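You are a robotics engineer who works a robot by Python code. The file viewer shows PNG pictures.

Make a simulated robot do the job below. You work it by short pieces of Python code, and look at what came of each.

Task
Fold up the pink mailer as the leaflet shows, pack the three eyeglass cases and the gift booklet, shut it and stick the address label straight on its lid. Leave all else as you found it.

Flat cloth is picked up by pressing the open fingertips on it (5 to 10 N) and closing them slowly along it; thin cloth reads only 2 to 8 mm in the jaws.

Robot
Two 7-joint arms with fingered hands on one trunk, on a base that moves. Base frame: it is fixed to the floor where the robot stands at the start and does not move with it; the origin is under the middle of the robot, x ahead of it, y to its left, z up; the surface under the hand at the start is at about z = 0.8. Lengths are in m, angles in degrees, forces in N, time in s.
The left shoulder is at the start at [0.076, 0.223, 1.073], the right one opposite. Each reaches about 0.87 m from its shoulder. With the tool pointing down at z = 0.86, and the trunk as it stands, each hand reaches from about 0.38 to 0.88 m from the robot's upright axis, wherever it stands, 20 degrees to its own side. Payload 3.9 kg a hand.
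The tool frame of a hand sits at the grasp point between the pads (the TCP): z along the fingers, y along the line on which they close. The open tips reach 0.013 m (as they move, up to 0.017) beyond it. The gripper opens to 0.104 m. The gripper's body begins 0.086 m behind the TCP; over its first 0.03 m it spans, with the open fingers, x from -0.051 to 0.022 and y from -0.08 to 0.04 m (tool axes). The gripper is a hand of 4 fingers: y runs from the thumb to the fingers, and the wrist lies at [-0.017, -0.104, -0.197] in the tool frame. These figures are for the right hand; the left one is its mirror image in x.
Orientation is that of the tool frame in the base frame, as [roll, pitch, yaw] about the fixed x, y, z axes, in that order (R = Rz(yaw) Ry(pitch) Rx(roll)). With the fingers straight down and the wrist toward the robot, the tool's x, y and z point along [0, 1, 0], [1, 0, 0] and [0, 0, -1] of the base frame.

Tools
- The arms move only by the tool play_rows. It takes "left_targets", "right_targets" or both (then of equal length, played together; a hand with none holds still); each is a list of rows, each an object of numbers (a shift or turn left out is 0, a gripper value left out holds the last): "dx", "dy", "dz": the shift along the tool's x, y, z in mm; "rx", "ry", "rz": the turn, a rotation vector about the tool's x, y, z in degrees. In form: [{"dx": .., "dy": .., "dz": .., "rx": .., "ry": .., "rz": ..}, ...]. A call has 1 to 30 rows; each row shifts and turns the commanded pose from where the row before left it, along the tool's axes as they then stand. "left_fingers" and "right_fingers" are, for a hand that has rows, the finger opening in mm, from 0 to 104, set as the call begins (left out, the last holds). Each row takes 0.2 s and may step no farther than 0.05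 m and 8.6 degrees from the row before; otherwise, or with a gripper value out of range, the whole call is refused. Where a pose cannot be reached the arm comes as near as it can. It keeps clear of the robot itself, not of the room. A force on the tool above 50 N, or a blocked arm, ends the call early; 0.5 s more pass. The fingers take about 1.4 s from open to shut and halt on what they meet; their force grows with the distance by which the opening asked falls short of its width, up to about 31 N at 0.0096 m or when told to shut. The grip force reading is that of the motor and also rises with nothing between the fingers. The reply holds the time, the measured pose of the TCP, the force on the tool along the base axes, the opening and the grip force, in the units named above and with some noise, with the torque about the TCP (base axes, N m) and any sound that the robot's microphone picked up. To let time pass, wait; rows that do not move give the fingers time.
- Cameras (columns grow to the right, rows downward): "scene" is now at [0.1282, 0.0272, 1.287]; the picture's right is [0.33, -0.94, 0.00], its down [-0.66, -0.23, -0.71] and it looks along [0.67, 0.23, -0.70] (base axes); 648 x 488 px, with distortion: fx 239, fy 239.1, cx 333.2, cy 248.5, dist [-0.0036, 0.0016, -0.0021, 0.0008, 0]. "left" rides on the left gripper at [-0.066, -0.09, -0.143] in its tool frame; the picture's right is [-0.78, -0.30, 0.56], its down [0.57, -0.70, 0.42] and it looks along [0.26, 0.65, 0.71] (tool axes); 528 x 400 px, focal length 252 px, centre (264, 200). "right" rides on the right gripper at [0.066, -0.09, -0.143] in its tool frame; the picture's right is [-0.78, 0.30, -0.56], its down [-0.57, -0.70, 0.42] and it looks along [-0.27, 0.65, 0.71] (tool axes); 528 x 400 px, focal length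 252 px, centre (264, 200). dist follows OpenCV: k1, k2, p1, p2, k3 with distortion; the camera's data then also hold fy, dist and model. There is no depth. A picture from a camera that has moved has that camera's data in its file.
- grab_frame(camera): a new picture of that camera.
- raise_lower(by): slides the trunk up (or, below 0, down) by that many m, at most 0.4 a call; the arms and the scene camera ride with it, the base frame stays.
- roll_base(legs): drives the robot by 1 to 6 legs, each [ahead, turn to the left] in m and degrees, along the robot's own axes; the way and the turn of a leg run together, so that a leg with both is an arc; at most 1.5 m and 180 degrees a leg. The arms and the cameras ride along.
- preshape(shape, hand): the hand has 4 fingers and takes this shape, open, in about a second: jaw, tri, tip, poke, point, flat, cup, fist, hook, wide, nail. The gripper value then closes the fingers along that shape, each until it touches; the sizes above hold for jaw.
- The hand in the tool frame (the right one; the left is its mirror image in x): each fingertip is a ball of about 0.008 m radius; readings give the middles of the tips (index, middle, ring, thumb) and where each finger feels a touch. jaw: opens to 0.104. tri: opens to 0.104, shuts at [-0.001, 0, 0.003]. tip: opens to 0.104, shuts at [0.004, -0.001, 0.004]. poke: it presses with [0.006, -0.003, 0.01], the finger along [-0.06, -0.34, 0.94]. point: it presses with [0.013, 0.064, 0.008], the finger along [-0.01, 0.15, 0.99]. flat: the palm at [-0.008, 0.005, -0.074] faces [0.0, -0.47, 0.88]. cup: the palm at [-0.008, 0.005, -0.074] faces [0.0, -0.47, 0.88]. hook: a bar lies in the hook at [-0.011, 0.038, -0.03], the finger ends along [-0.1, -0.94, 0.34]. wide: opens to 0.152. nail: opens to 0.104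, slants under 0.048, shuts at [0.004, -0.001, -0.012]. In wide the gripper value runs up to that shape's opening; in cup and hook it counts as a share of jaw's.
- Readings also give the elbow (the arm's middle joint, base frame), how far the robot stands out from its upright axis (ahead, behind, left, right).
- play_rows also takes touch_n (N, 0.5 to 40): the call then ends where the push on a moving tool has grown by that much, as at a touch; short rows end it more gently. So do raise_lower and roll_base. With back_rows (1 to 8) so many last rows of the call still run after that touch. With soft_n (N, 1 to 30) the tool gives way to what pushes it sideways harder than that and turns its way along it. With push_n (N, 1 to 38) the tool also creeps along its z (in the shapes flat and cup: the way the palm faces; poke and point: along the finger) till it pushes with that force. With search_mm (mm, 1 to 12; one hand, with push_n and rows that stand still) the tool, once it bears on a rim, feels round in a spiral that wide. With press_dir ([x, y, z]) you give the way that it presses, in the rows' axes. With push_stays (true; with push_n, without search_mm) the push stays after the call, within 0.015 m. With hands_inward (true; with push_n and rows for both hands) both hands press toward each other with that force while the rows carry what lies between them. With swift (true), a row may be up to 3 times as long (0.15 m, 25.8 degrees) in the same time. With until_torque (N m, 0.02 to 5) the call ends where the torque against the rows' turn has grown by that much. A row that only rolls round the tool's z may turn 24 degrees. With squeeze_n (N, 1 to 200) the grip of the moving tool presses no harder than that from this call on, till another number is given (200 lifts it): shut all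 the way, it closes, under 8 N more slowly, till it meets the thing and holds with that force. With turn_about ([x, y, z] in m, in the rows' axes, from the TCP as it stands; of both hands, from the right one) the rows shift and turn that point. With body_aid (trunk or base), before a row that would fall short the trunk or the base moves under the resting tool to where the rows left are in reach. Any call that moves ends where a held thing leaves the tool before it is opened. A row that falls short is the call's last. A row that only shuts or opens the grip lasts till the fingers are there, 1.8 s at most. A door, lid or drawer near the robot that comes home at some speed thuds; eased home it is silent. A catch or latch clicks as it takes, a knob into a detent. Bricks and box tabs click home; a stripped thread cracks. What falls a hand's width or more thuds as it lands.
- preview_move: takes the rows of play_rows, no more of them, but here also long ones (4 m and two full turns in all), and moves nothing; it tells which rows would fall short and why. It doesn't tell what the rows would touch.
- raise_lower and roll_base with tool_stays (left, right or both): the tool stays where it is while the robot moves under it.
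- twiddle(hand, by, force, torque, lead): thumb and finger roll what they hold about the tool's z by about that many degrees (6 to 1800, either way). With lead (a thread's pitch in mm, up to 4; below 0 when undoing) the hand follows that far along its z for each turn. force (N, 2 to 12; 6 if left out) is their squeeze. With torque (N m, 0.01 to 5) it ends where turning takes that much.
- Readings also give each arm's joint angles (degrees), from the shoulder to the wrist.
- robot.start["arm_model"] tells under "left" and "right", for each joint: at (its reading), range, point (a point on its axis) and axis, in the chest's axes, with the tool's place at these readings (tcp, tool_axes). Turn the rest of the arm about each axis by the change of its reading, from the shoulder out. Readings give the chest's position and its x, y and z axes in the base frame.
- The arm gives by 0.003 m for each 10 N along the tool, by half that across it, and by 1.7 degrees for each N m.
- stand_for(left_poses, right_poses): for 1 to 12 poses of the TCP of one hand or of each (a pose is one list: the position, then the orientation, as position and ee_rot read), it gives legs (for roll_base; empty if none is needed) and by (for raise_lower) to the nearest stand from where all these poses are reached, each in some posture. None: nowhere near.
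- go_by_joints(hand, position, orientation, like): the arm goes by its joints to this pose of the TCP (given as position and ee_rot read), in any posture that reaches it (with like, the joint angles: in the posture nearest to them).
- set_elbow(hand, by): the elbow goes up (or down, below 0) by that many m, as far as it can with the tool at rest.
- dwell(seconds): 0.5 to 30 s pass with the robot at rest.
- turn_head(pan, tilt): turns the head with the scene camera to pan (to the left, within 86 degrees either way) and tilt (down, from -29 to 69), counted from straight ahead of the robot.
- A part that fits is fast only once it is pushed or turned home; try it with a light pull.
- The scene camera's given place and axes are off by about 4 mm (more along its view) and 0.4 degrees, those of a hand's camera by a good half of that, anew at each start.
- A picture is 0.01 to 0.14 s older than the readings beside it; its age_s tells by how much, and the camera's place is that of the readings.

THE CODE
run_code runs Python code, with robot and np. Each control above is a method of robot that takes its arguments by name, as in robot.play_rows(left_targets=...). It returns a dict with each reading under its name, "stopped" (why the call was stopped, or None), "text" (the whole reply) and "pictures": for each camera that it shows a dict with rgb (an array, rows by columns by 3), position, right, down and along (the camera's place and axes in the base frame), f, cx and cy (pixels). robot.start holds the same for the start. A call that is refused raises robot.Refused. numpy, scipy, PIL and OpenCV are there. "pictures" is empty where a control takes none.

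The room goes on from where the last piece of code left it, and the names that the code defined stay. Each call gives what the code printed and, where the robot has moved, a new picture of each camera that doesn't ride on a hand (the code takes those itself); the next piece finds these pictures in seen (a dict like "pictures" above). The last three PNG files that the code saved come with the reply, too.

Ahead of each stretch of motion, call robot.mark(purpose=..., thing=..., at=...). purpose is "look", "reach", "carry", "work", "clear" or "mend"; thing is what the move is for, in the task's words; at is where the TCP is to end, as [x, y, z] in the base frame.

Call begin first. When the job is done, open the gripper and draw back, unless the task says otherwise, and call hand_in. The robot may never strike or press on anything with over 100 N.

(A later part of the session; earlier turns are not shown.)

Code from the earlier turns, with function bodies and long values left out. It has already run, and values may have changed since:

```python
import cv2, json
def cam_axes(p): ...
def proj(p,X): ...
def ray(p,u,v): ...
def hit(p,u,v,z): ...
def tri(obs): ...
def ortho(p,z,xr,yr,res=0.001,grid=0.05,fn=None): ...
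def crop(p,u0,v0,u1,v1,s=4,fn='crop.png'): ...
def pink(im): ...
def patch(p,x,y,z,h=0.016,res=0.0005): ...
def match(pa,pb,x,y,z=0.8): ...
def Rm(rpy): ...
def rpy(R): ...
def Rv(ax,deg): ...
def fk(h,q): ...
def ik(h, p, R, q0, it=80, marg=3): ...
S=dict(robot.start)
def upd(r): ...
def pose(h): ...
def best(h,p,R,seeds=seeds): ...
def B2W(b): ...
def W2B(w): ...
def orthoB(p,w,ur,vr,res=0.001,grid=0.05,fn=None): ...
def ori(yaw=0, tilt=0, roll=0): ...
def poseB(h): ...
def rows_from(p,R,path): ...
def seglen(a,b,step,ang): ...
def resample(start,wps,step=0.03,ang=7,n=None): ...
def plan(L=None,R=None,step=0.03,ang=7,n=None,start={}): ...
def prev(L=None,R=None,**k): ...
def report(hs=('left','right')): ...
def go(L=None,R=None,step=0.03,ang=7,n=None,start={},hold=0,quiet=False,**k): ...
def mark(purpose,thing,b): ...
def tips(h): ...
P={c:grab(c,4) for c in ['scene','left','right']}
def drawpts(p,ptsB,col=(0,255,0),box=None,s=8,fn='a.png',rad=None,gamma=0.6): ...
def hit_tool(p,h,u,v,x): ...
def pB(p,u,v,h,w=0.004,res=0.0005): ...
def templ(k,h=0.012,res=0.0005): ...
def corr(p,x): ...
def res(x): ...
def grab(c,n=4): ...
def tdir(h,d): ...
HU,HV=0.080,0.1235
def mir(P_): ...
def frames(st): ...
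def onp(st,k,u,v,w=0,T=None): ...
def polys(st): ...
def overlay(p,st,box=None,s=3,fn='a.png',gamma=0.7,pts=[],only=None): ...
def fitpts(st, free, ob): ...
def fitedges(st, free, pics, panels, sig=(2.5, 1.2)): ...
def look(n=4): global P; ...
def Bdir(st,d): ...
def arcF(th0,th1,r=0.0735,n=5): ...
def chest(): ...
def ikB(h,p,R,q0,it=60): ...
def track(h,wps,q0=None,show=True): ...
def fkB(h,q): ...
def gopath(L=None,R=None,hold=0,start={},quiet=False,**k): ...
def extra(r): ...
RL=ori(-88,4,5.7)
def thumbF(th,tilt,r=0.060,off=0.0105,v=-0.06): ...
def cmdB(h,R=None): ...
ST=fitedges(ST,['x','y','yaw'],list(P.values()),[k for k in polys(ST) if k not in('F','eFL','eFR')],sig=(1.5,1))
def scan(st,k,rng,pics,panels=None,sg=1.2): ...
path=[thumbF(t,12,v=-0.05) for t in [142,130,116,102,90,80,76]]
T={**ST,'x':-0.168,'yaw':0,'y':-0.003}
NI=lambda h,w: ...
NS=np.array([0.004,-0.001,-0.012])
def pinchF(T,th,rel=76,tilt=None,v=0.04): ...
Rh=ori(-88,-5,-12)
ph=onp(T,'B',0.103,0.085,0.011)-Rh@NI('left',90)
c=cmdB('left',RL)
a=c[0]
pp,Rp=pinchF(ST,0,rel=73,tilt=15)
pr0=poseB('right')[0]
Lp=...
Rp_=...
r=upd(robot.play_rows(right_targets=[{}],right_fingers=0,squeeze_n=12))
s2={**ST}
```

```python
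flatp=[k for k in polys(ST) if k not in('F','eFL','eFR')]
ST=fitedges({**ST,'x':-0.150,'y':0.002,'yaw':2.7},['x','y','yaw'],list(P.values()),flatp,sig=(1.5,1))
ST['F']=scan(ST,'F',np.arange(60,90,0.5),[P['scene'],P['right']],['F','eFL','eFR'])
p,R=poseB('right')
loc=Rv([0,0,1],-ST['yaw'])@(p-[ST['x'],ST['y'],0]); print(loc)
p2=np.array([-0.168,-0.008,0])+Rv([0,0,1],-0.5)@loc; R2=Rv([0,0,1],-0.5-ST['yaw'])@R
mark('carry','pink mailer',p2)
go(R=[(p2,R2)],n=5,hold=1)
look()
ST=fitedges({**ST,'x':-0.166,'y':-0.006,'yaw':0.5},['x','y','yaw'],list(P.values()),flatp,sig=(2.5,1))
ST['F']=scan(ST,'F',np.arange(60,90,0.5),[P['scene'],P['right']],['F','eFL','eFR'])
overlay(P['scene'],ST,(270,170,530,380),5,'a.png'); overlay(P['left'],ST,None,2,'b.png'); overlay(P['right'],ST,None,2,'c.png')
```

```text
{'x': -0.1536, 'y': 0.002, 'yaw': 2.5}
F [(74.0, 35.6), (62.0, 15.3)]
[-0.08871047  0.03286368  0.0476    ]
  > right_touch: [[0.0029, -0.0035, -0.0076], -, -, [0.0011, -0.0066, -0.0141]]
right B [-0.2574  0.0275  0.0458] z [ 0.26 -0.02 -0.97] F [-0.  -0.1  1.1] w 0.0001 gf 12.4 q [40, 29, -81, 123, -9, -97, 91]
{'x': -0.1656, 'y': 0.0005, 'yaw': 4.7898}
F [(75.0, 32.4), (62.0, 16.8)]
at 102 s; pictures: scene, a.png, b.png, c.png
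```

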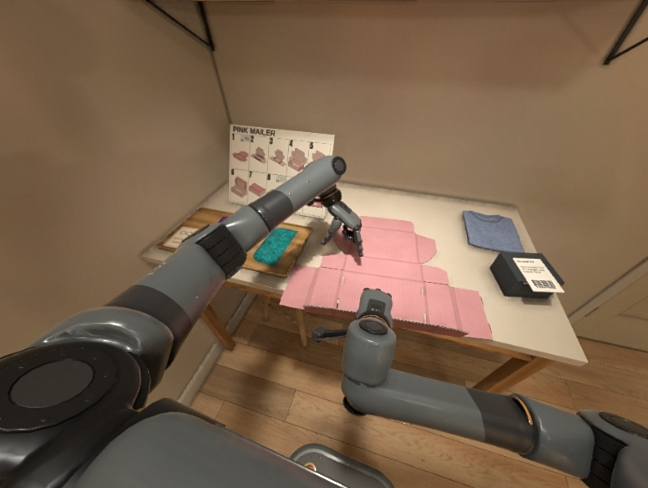

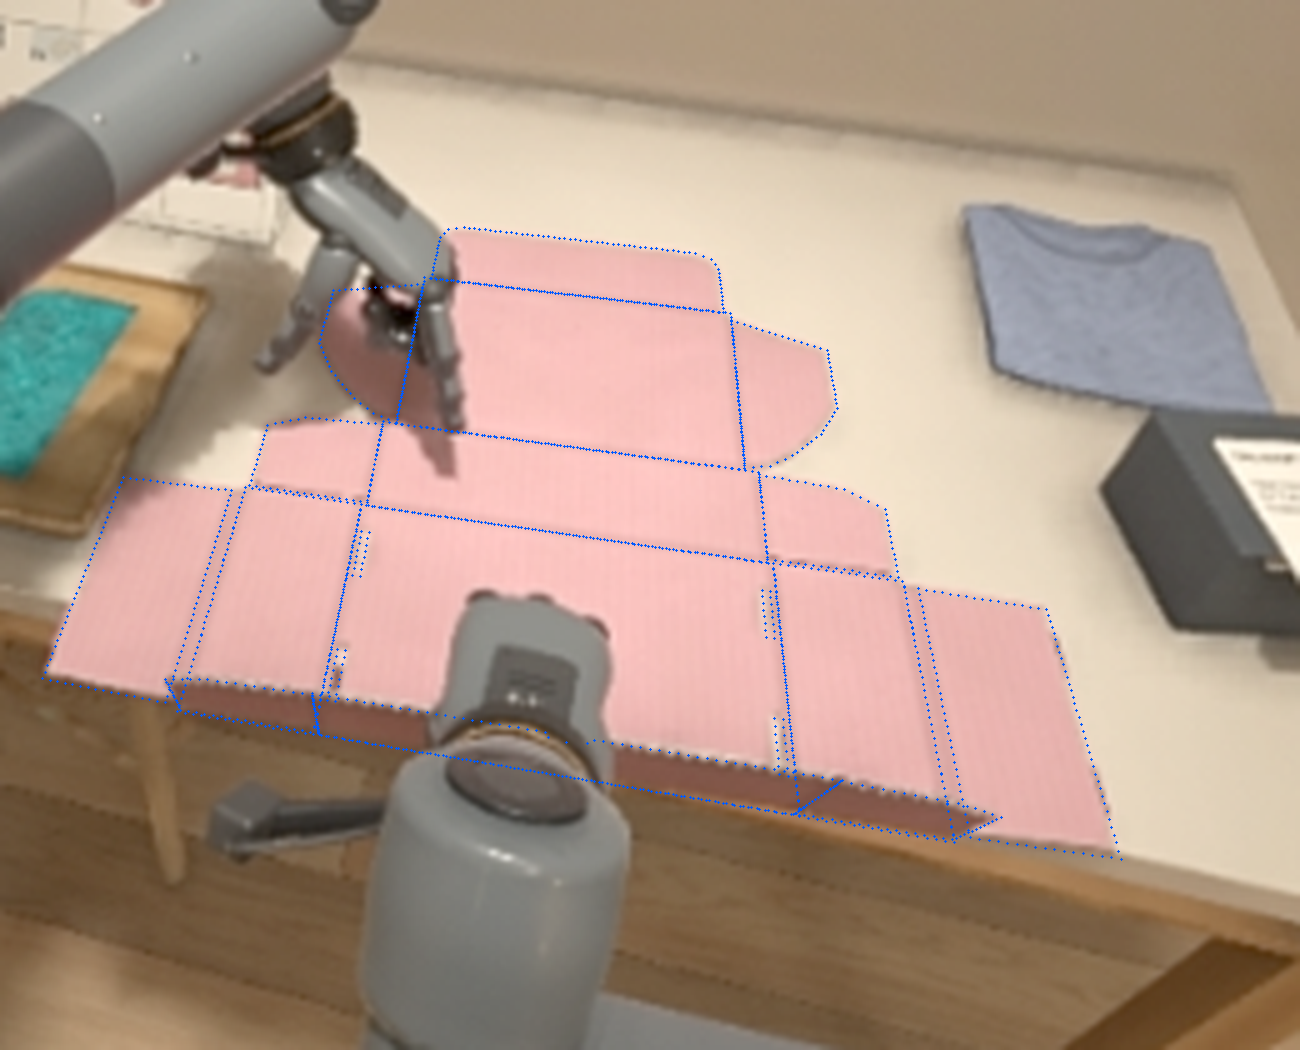

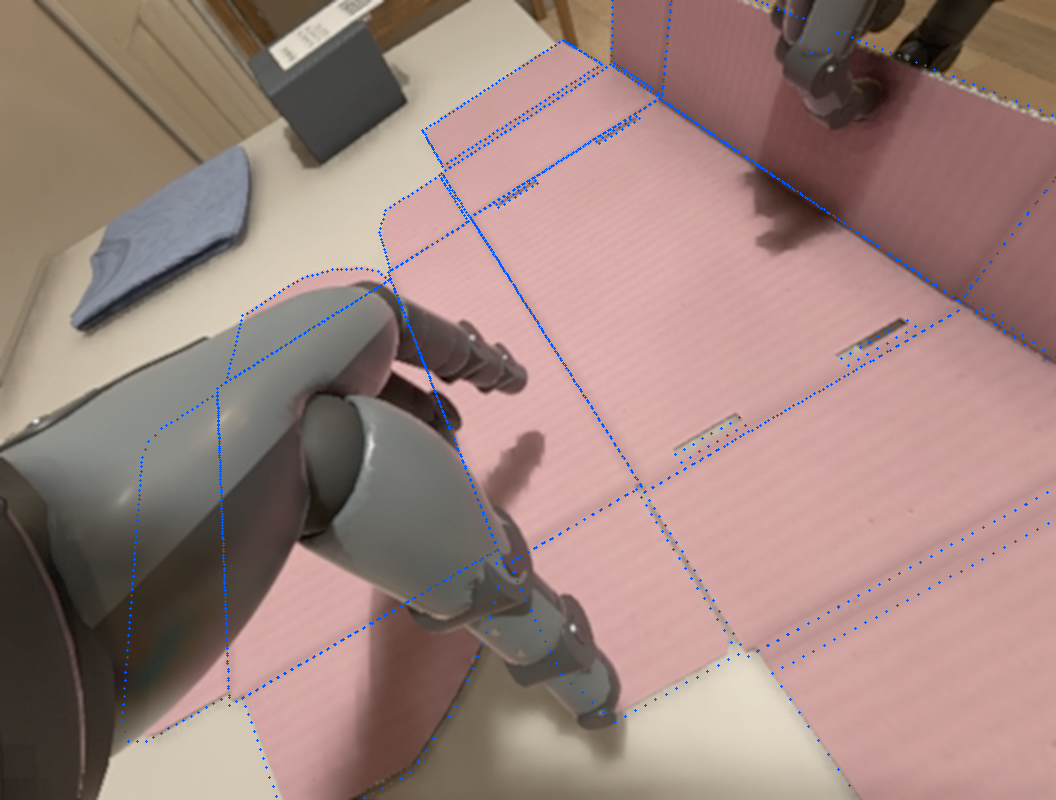

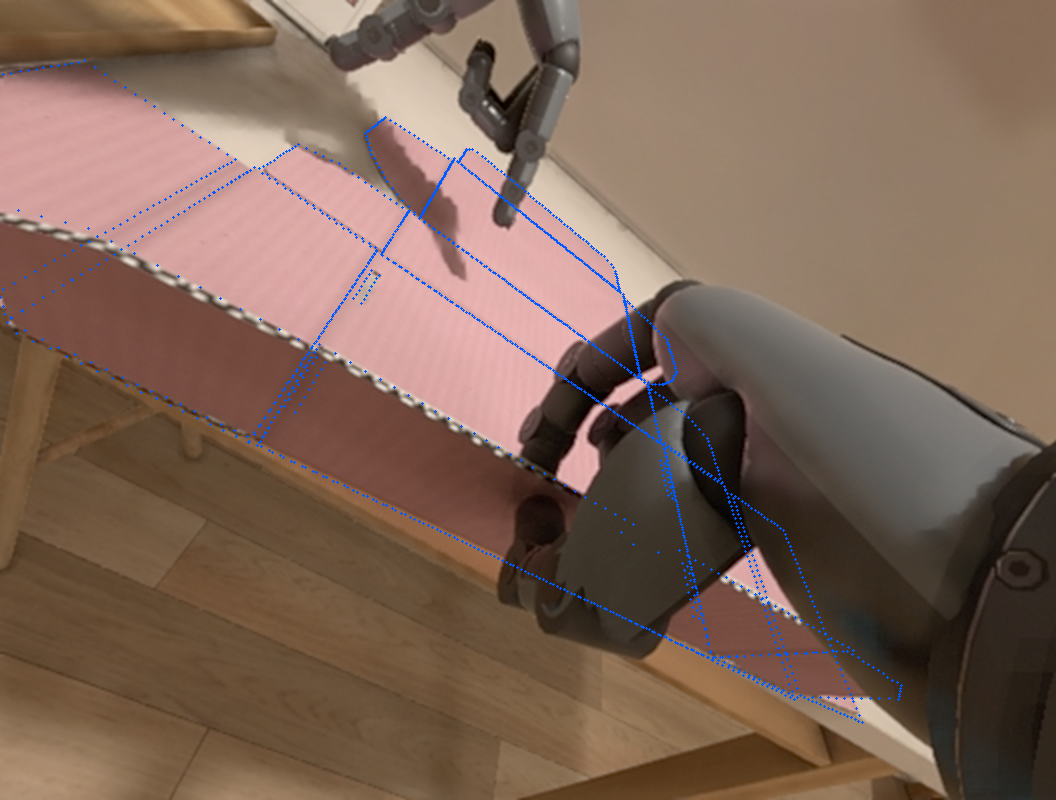

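```python
LI=np.array([-0.0121,0.058,0.0026])
Rh=ori(-88+ST['yaw']-2,-5,-12); ph=onp(ST,'B',0.104,0.080,0.0105)-Rh@LI
print('cam',np.round(Rv([0,0,1],-ST['yaw'])@(ph+Rh@[-0.066,-0.09,-0.143]-[ST['x'],ST['y'],0]),3))
mark('reach','pink mailer back wall',ph)
go(L=[(ph+[0,0,0.012],Rh),(ph+[0,0,0.001],Rh)],step=0.014)
mark('work','pink mailer back wall',ph)
r=upd(robot.play_rows(left_targets=[{}]*6,push_n=19,press_dir=tdir('left',[0,0,-1]),push_stays=True)); extra(r); report()
def tipsb(h): return np.round((tips(h)-[ST['x'],ST['y'],0])@Rv([0,0,1],ST['yaw']),4)
print(tipsb('left'),tipsb('right'))
```

```text
cam [0.084 0.215 0.178]
  > right_touch: [[0.0028, -0.0029, -0.008], -, -, [0.0008, -0.006, -0.0141]]
left B [-0.0629  0.1479  0.018 ] z [-0.22  0.07 -0.97] F [-0.2 -0.8 -0.7] w 0.0955 gf 0.0 q [54, 35, -38, 60, 90, -86, -56]
  > left_mean force: [-2.48, 3.34, 12.8]
  > left_still pressing with: 19
  > left_touch: [[-0.0092, 0.0629, 0.0069], -, -, -]
  > right_mean force: [1.09, -0.44, 0.43]
  > right_touch: [[0.0047, -0.0032, -0.0071], -, -, [0.0016, -0.0059, -0.014]]
left B [-0.0611  0.1491  0.012 ] z [-0.21  0.04 -0.98] F [-2.7  4.8 16.6] w 0.0999 gf 0.1 q [53, 35, -37, 58, 90, -86, -58]
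right B [-0.2577  0.0279  0.046 ] z [ 0.26 -0.02 -0.97] F [ 1.4 -1.1  0.4] w 0.0001 gf 11.8 q [40, 29, -81, 123, -9, -97, 91]
[[0.1026 0.0806 0.0088]
 [0.1367 0.1405 0.0546]
 [0.1569 0.1431 0.059 ]
 [0.1174 0.1997 0.0143]] [[-0.0888  0.0422  0.0589]
 [-0.1071  0.0262  0.0997]
 [-0.1151  0.0079  0.1076]
 [-0.1042  0.0371  0.055 ]]
at 105 s; pictures: scene
```

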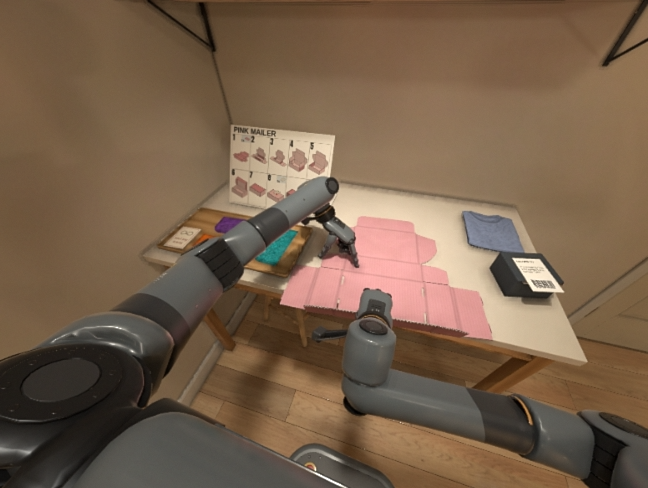

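```python
NS=np.array([0.004,-0.0048,-0.0133])
p,R=poseB('right'); pin0=p+R@NS; hB=onp(ST,'floor',HU,0.04); axB=Bdir(ST,[0,1,0])
def liftF(th):
    q=hB+Rv(axB,th)@(pin0-hB)
    R_=Rv(axB,0.62*th)@Rv([0,0,1],-8*min(th,30)/30)@R
    return q-R_@NS,R_
path=[liftF(t) for t in [2,6,12,19,26,33,38,40]]
mark('work','pink mailer back wall',path[-1][0])
gopath(R=path,hold=3); report(['left'])
look()
crop(P['scene'],270,140,530,360,5,'a.png'); crop(P['left'],0,0,528,400,2,'b.png'); crop(P['right'],0,0,528,400,2,'c.png')
```

```text
> left_mean force: [-1.14, 4.07, 18.2]
  > left_still pressing with: 19
  > left_touch: [[-0.009, 0.0648, 0.0082], -, -, -]
  > right_mean force: [-1.74, -2.18, -0.56]
  > right_touch: [[0.005, -0.0021, -0.012], -, -, [0.005, -0.0075, -0.0044]]
right B [-0.1877  0.0313  0.1453] z [-0.18 -0.08 -0.98] F [-1.6 -1.2 -0.6] w 0.0001 gf 12.0 q [55, 15, -54, 105, 29, -116, 76]
left B [-0.0605  0.1472  0.0116] z [-0.21  0.03 -0.98] F [-0.1  4.8 18.8] w 0.0944 gf 0.0 q [53, 35, -37, 58, 90, -85, -58]
at 114 s; pictures: scene, a.png, b.png, c.png
```

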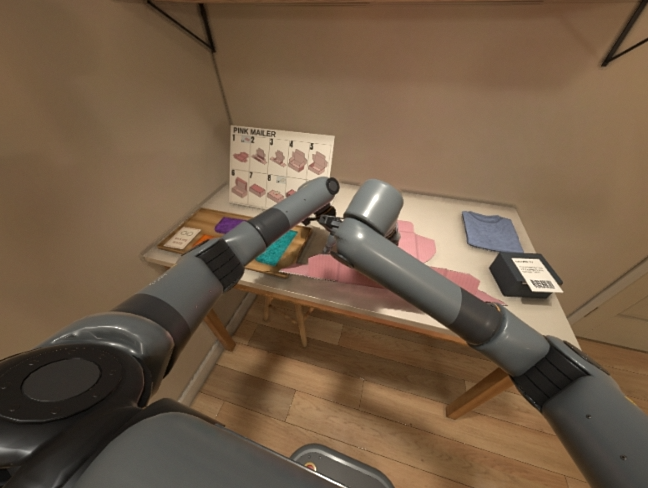

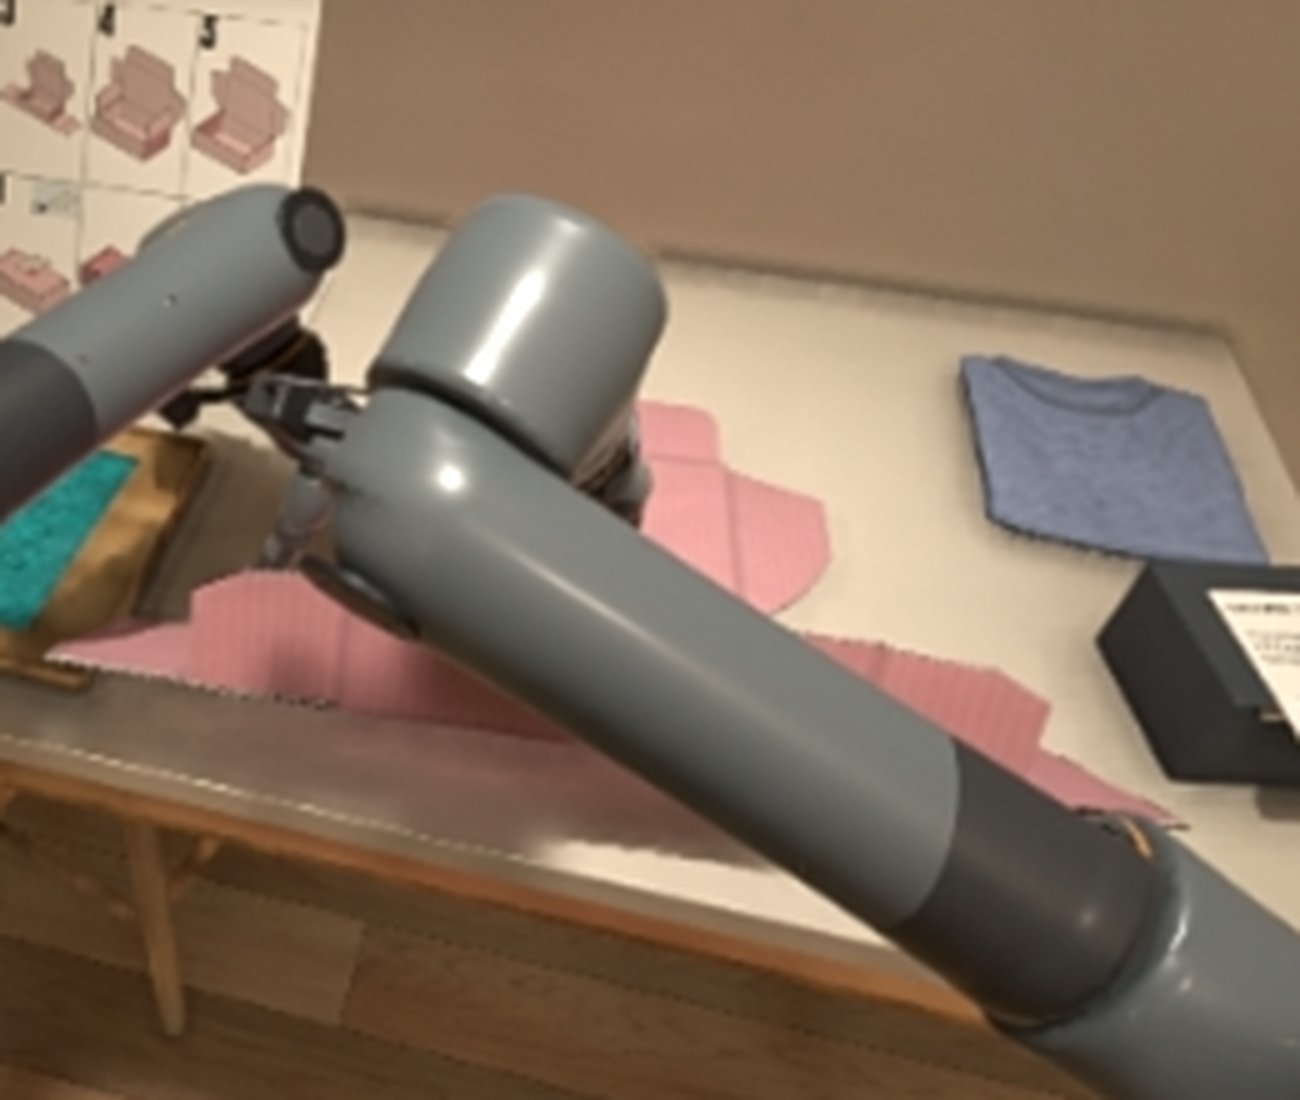

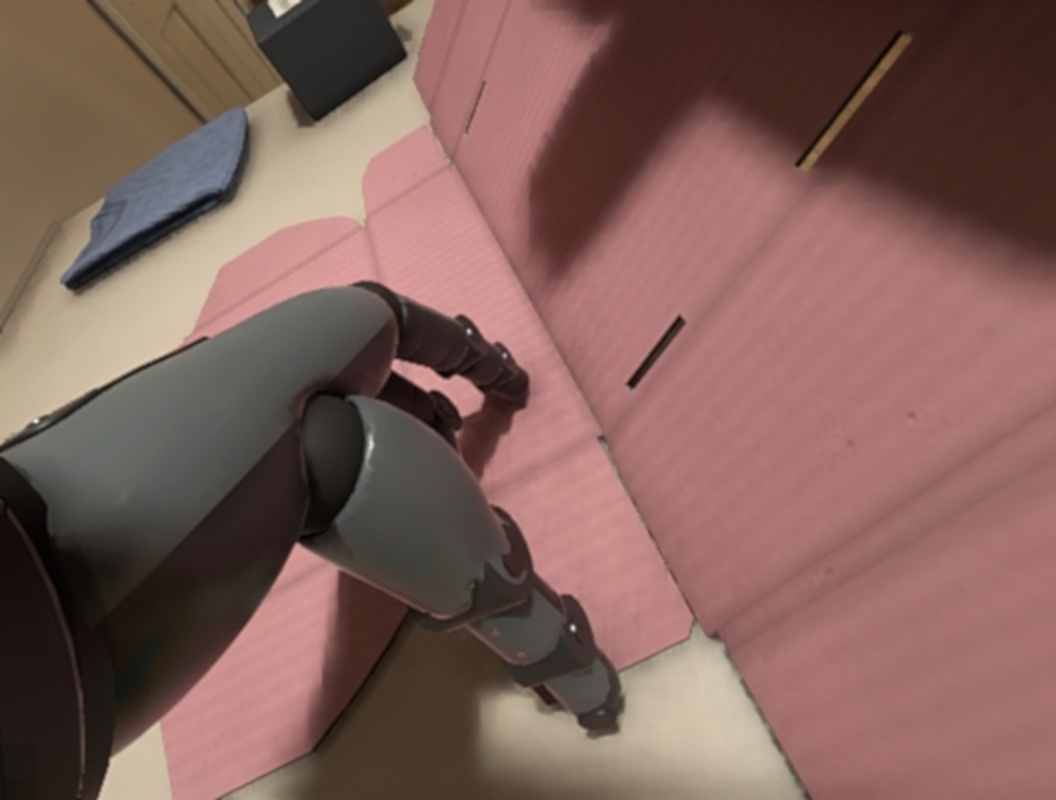

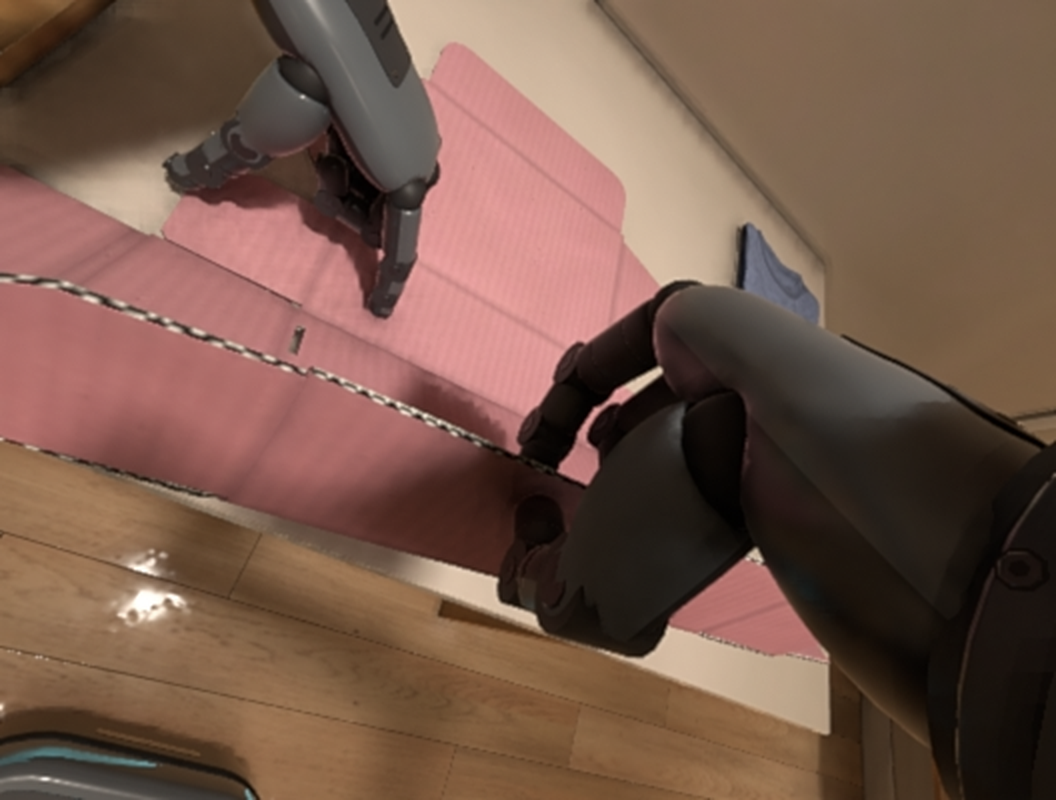

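```python
print(W2B(S['right_elbow']),W2B(S['left_elbow']))
path=[liftF(t) for t in [43,49,56,63,69,74,76]]
r=robot.preview_move(right_targets=rows_from(*poseB('right'),path)); print(r['text'])
track('right',[liftF(40),liftF(76)])
```

```text
[-0.37981453 -0.2417599   0.2107    ] [-0.35325069  0.32139825  0.242     ]
every row is in reach
right fingertips at the last pose, as now bent (base frame): [[0.591, 0.164, 0.982], [0.612, 0.157, 1.025], [0.616, 0.14, 1.037], [0.581, 0.158, 0.991]]
[-0.187  0.033  0.145] [89, 35, -83, 110, 64, -90, 99] marg 24 err 0.0 0.0 elbow [-0.35 -0.29  0.39] wrist [-0.26  0.05  0.36]
[-0.081  0.042  0.174] [100, 9, -85, 47, 93, -92, 58] marg 23 err 0.0 0.0 elbow [-0.34 -0.15  0.41] wrist [-0.07  0.07  0.4 ]
at 116 s; pictures: scene
```

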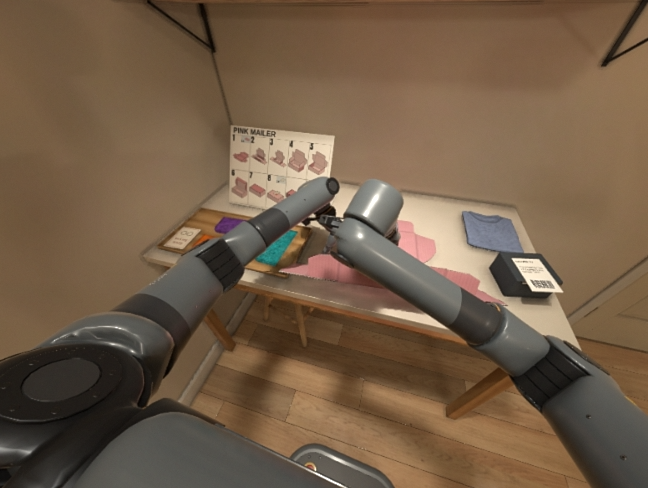

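```python
mark('work','pink mailer back wall',path[-1][0])
gopath(R=path,hold=3); report(['left'])
look()
crop(P['scene'],270,140,530,360,5,'a.png'); crop(P['left'],0,0,528,400,2,'b.png'); crop(P['right'],0,0,528,400,2,'c.png')
```

```text
> left_mean force: [2.02, -1.4, 18.33]
  > left_still pressing with: 19
  > left_touch: [[-0.008, 0.0623, 0.0087], -, -, -]
  > right_mean force: [-1.22, -3.11, 2.51]
  > right_touch: [[0.0064, -0.0001, -0.0132], -, -, [0.0045, -0.0092, -0.0037]]
right B [-0.0801  0.0394  0.1768] z [-0.53 -0.11 -0.84] F [-1.1 -2.3  2. ] w 0.0001 gf 12.2 q [89, 6, -62, 47, 68, -102, 56]
left B [-0.0598  0.1441  0.0133] z [-0.2   0.03 -0.98] F [ 1.4 -2.5 18.8] w 0.0936 gf 0.0 q [53, 34, -36, 58, 90, -85, -58]
at 125 s; pictures: scene, a.png, b.png, c.png
```

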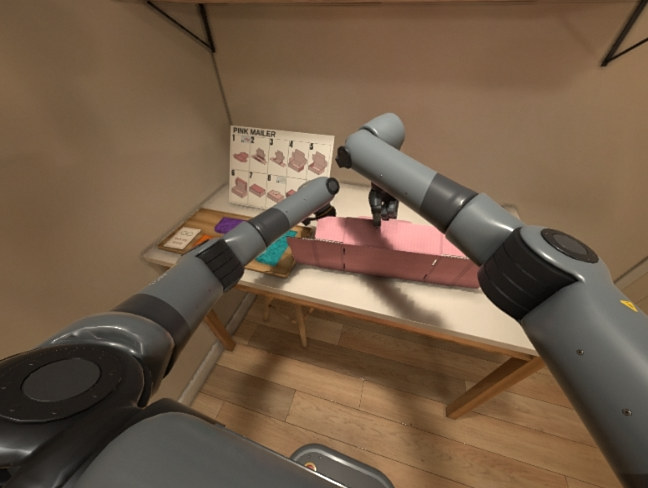

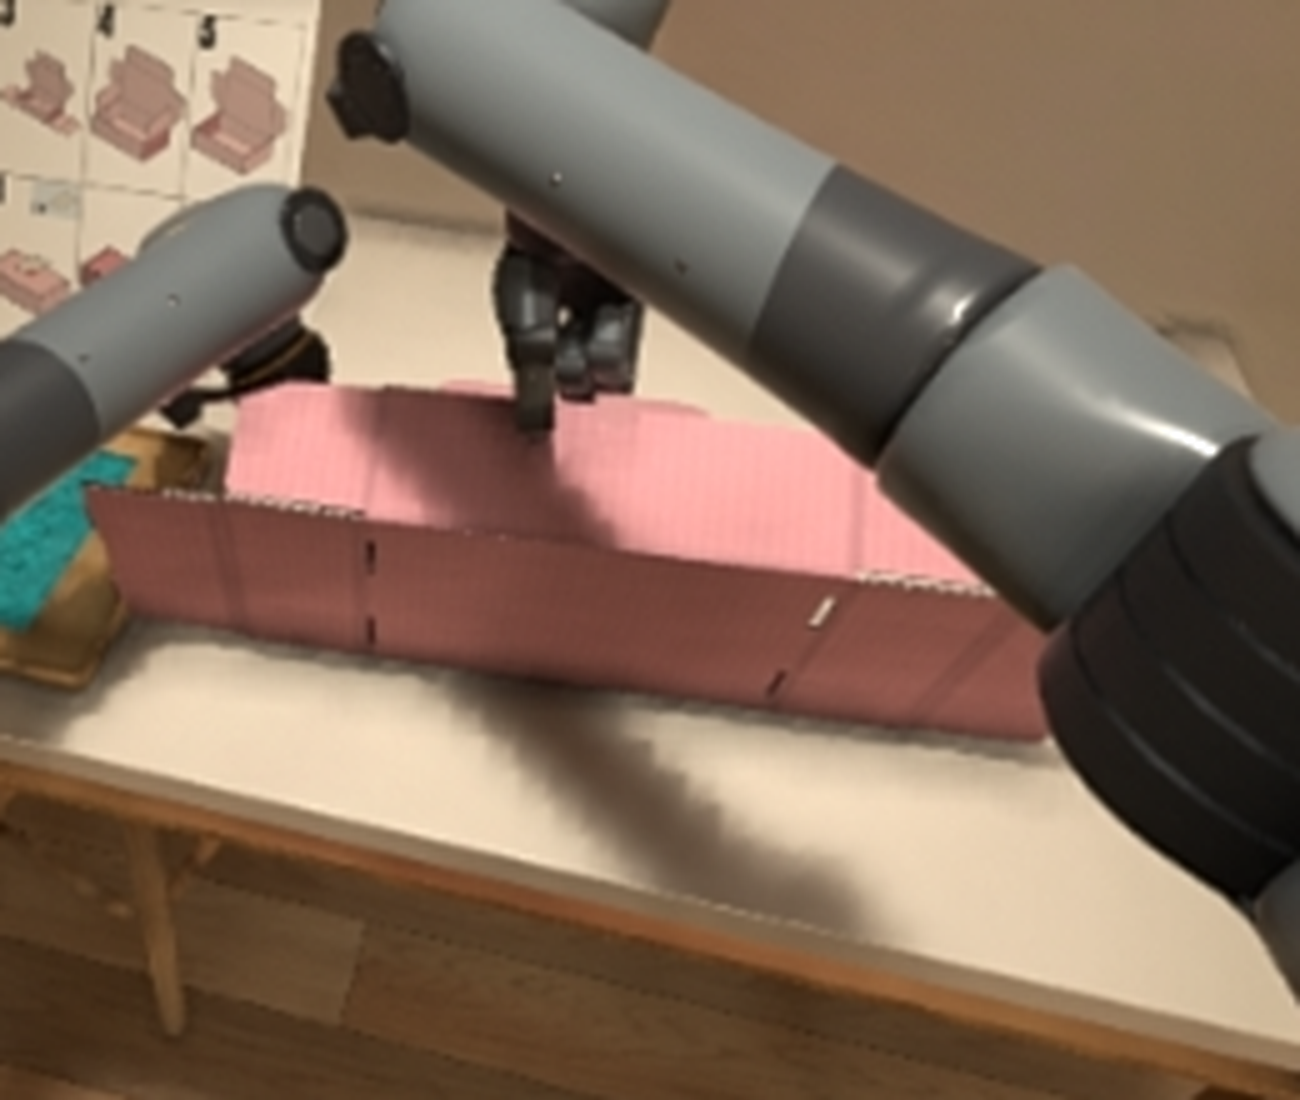

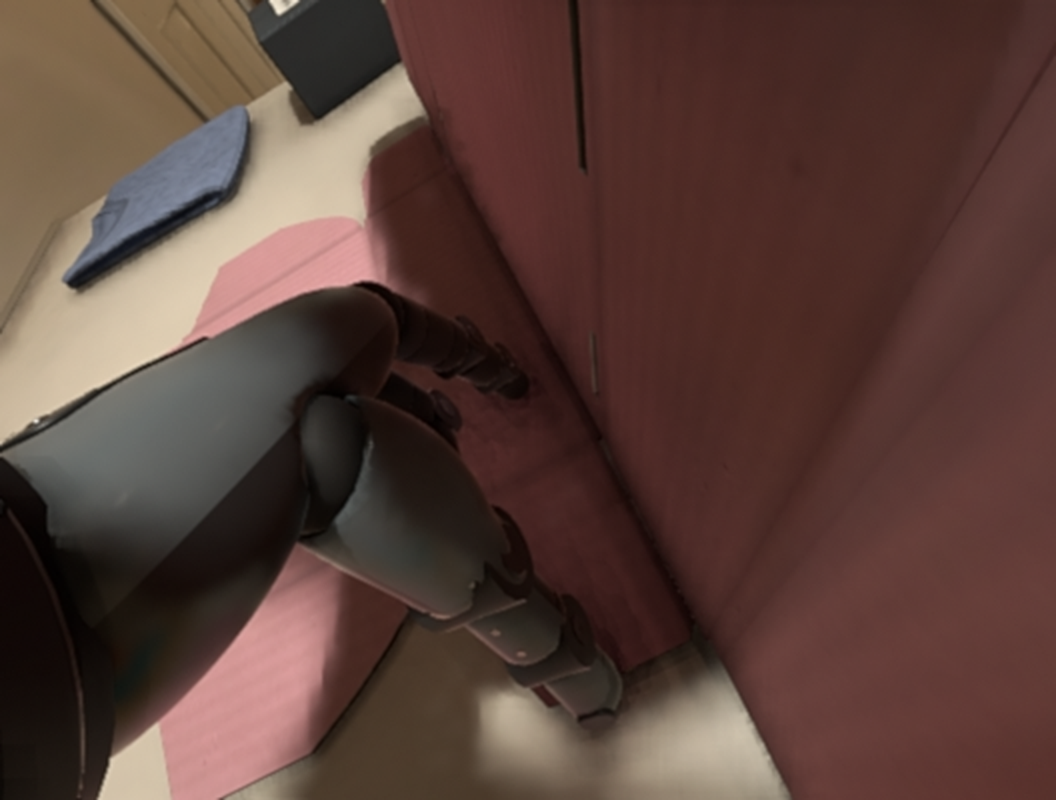

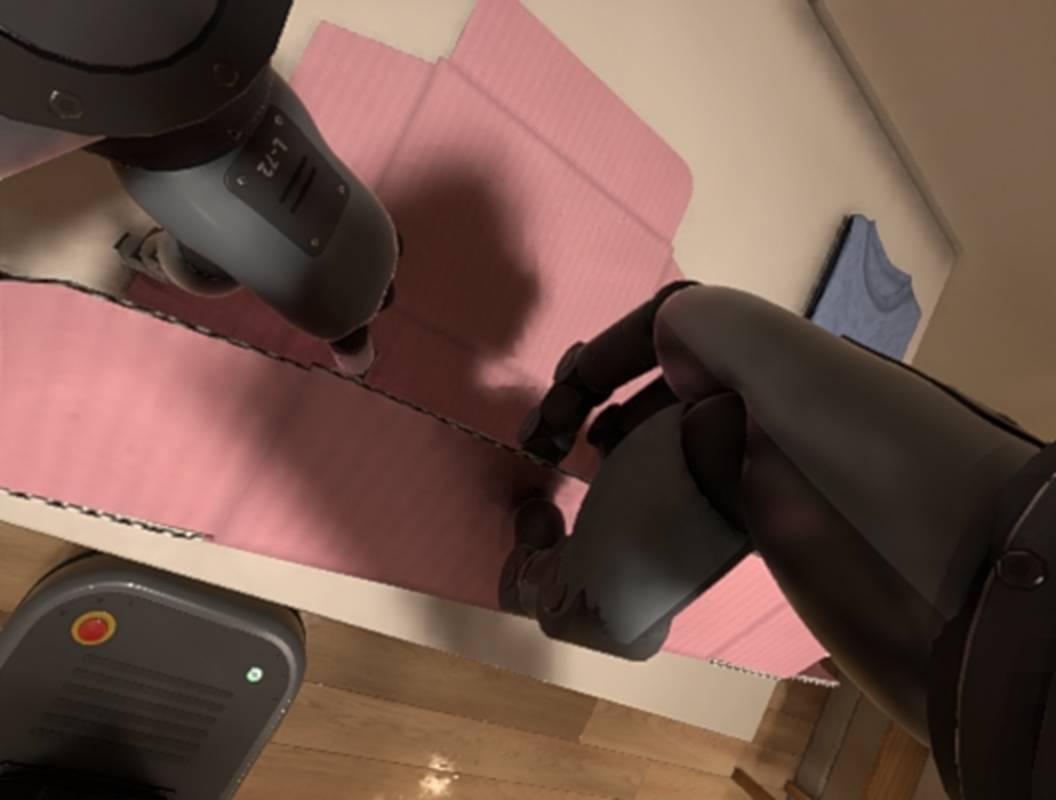

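```python
path=[liftF(t) for t in [73,67,59,51,44,39,37]]
mark('work','pink mailer back wall',path[-1][0])
gopath(R=path,hold=1)
c=cmdB('left',Rh); a=c[0]
Rh2=ori(-60,0,0); hov=onp(ST,'iL',0.075,0.255,0.10)
mark('clear','pink mailer back wall',hov)
go(L=[(a+[0.003,0,0.03],Rh),(a+[0.005,0.03,0.08],ori(-80,-3,-8)),(hov,Rh2)],start={'left':c},step=0.025,left_fingers=20)
look()
crop(P['scene'],270,140,530,360,5,'a.png'); crop(P['left'],0,0,528,400,2,'b.png')
```

```text
> left_still pressing with: 19
  > left_touch: [[-0.008, 0.0611, 0.0094], -, -, -]
  > right_touch: [[0.0042, -0.0039, -0.0094], -, -, [0.0055, -0.0084, -0.0051]]
right B [-0.1945  0.033   0.1393] z [-0.15 -0.09 -0.98] F [ 0.5 -1.8  0.8] w 0.0001 gf 12.2 q [73, 29, -70, 111, 50, -103, 94]
  > right_touch: [[0.0031, -0.0042, -0.0083], -, -, [0.0037, -0.0071, -0.008]]
left B [-0.1134  0.2648  0.0978] z [-0. -0. -1.] F [ 0.6 -0.  -0.4] w 0.0205 gf 0.1 q [23, 64, -16, 105, 87, -69, -29]
at 130 s; pictures: scene, a.png, b.png
```

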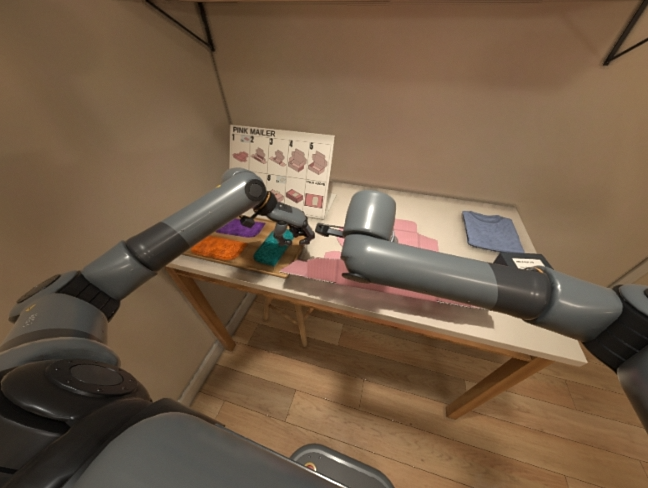

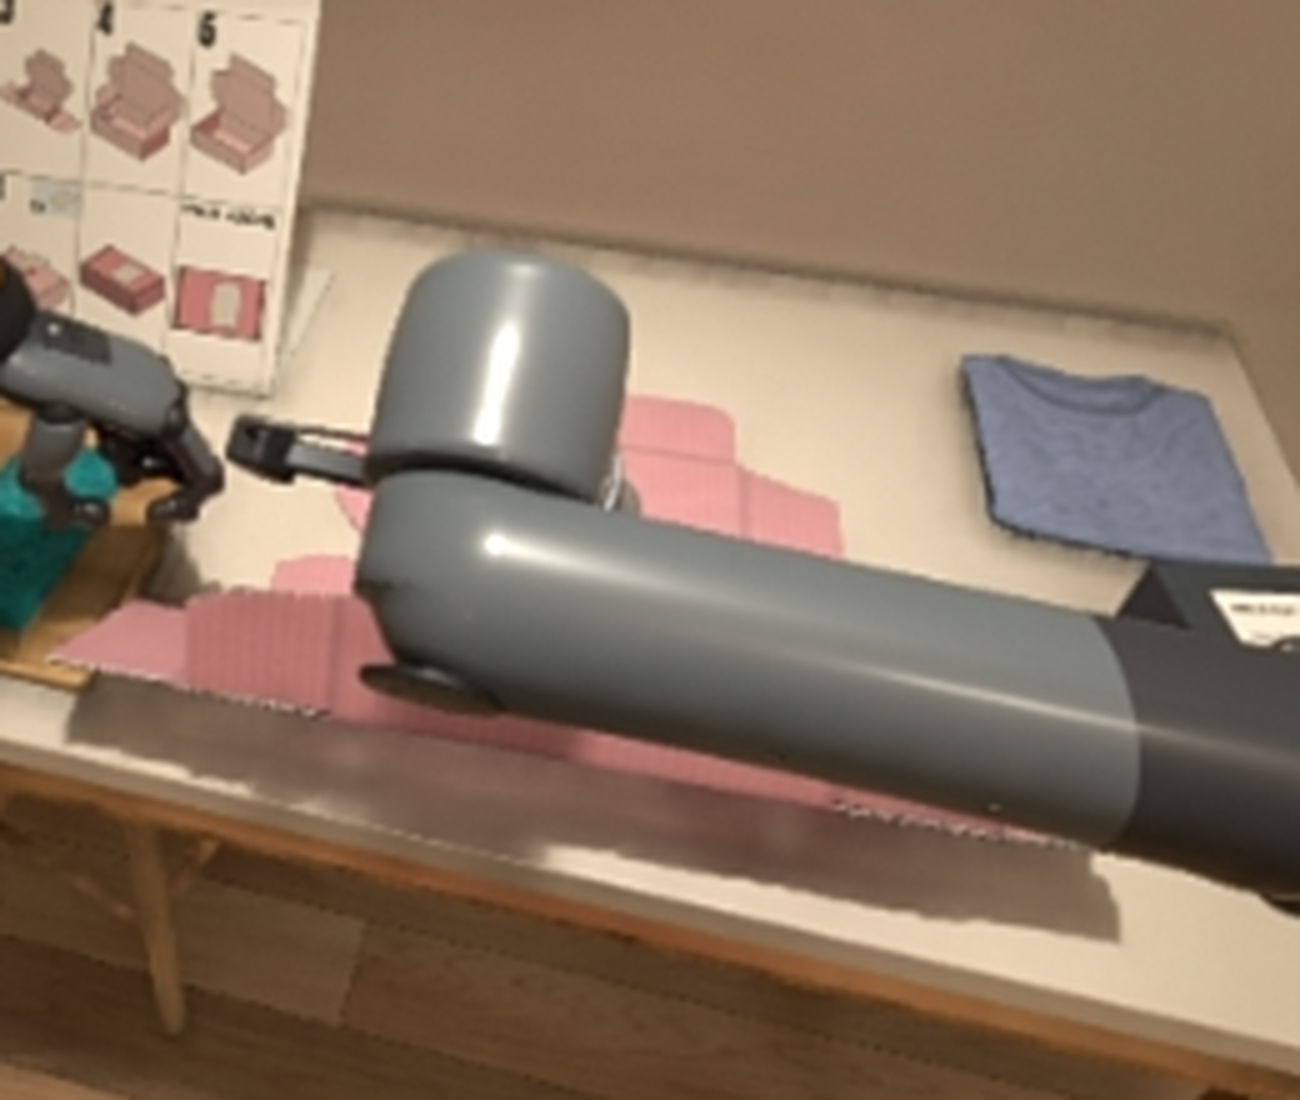

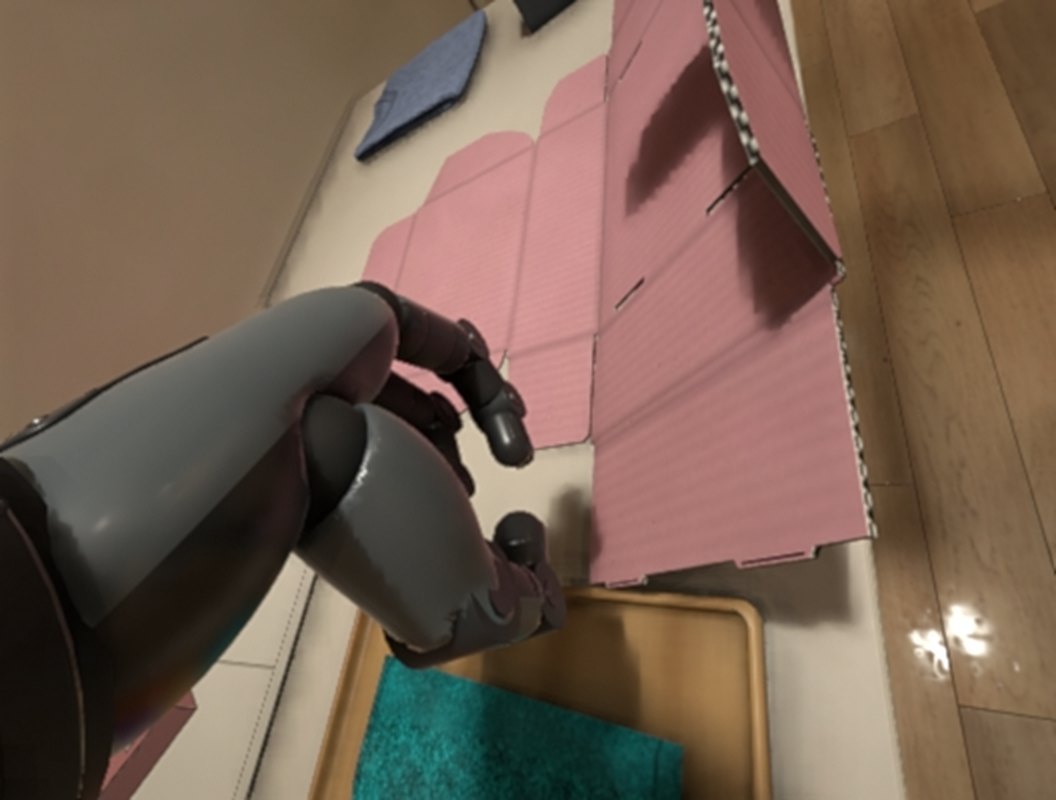

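```python
backp=['B','eBL','eBR','lid','tuck','wL','wR']
s2=fitedges({**ST,'yaw':3.5},['x','y','yaw'],[P['scene'],P['left'],P['right']],backp,sig=(2.5,1))
path=[(liftF(t)[0]+np.array([0,-0.012,0])*min(1,(37-t)/22),liftF(t)[1]) for t in [34,28,21,14,8,3,0.3]]
mark('carry','pink mailer',path[-1][0])
gopath(R=path,hold=2)
look()
fl=['floor','sL','sR','bL','bR','iL','iR','slot0','slot1','slot2','slot3']
ST=fitedges({**s2,'y':s2['y']-0.008,'B':28},['x','y','yaw'],list(P.values()),fl,sig=(3,1))
ST['B']=scan(ST,'B',np.arange(5,50,0.5),list(P.values()),backp)
ST['F']=scan(ST,'F',np.arange(60,90,0.5),[P['scene'],P['right']],['F','eFL','eFR'])
overlay(P['scene'],ST,(270,150,530,380),5,'a.png'); overlay(P['left'],ST,None,2,'b.png'); overlay(P['right'],ST,None,2,'c.png')
```

```text
{'x': -0.1574, 'y': 0.0034, 'yaw': 2.8174}
  > left_mean force: [-0.62, 0.19, 0.15]
  > right_mean force: [-0.27, -0.05, 3.44]
  > right_touch: [[0.0029, -0.0033, -0.0073], -, -, [0.0029, -0.0059, -0.0115]]
right B [-0.2591  0.0177  0.0498] z [ 0.26 -0.02 -0.97] F [-0.4 -0.6  4.6] w 0.0001 gf 12.3 q [63, 37, -97, 128, 5, -96, 111]
{'x': -0.1469, 'y': -0.0046, 'yaw': 1.2968}
B [(29.5, 61.4), (26.5, 48.8), (47.5, 45.0)]
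F [(66.0, 22.0), (83.0, 15.5)]
at 132 s; pictures: scene, a.png, b.png, c.png
```

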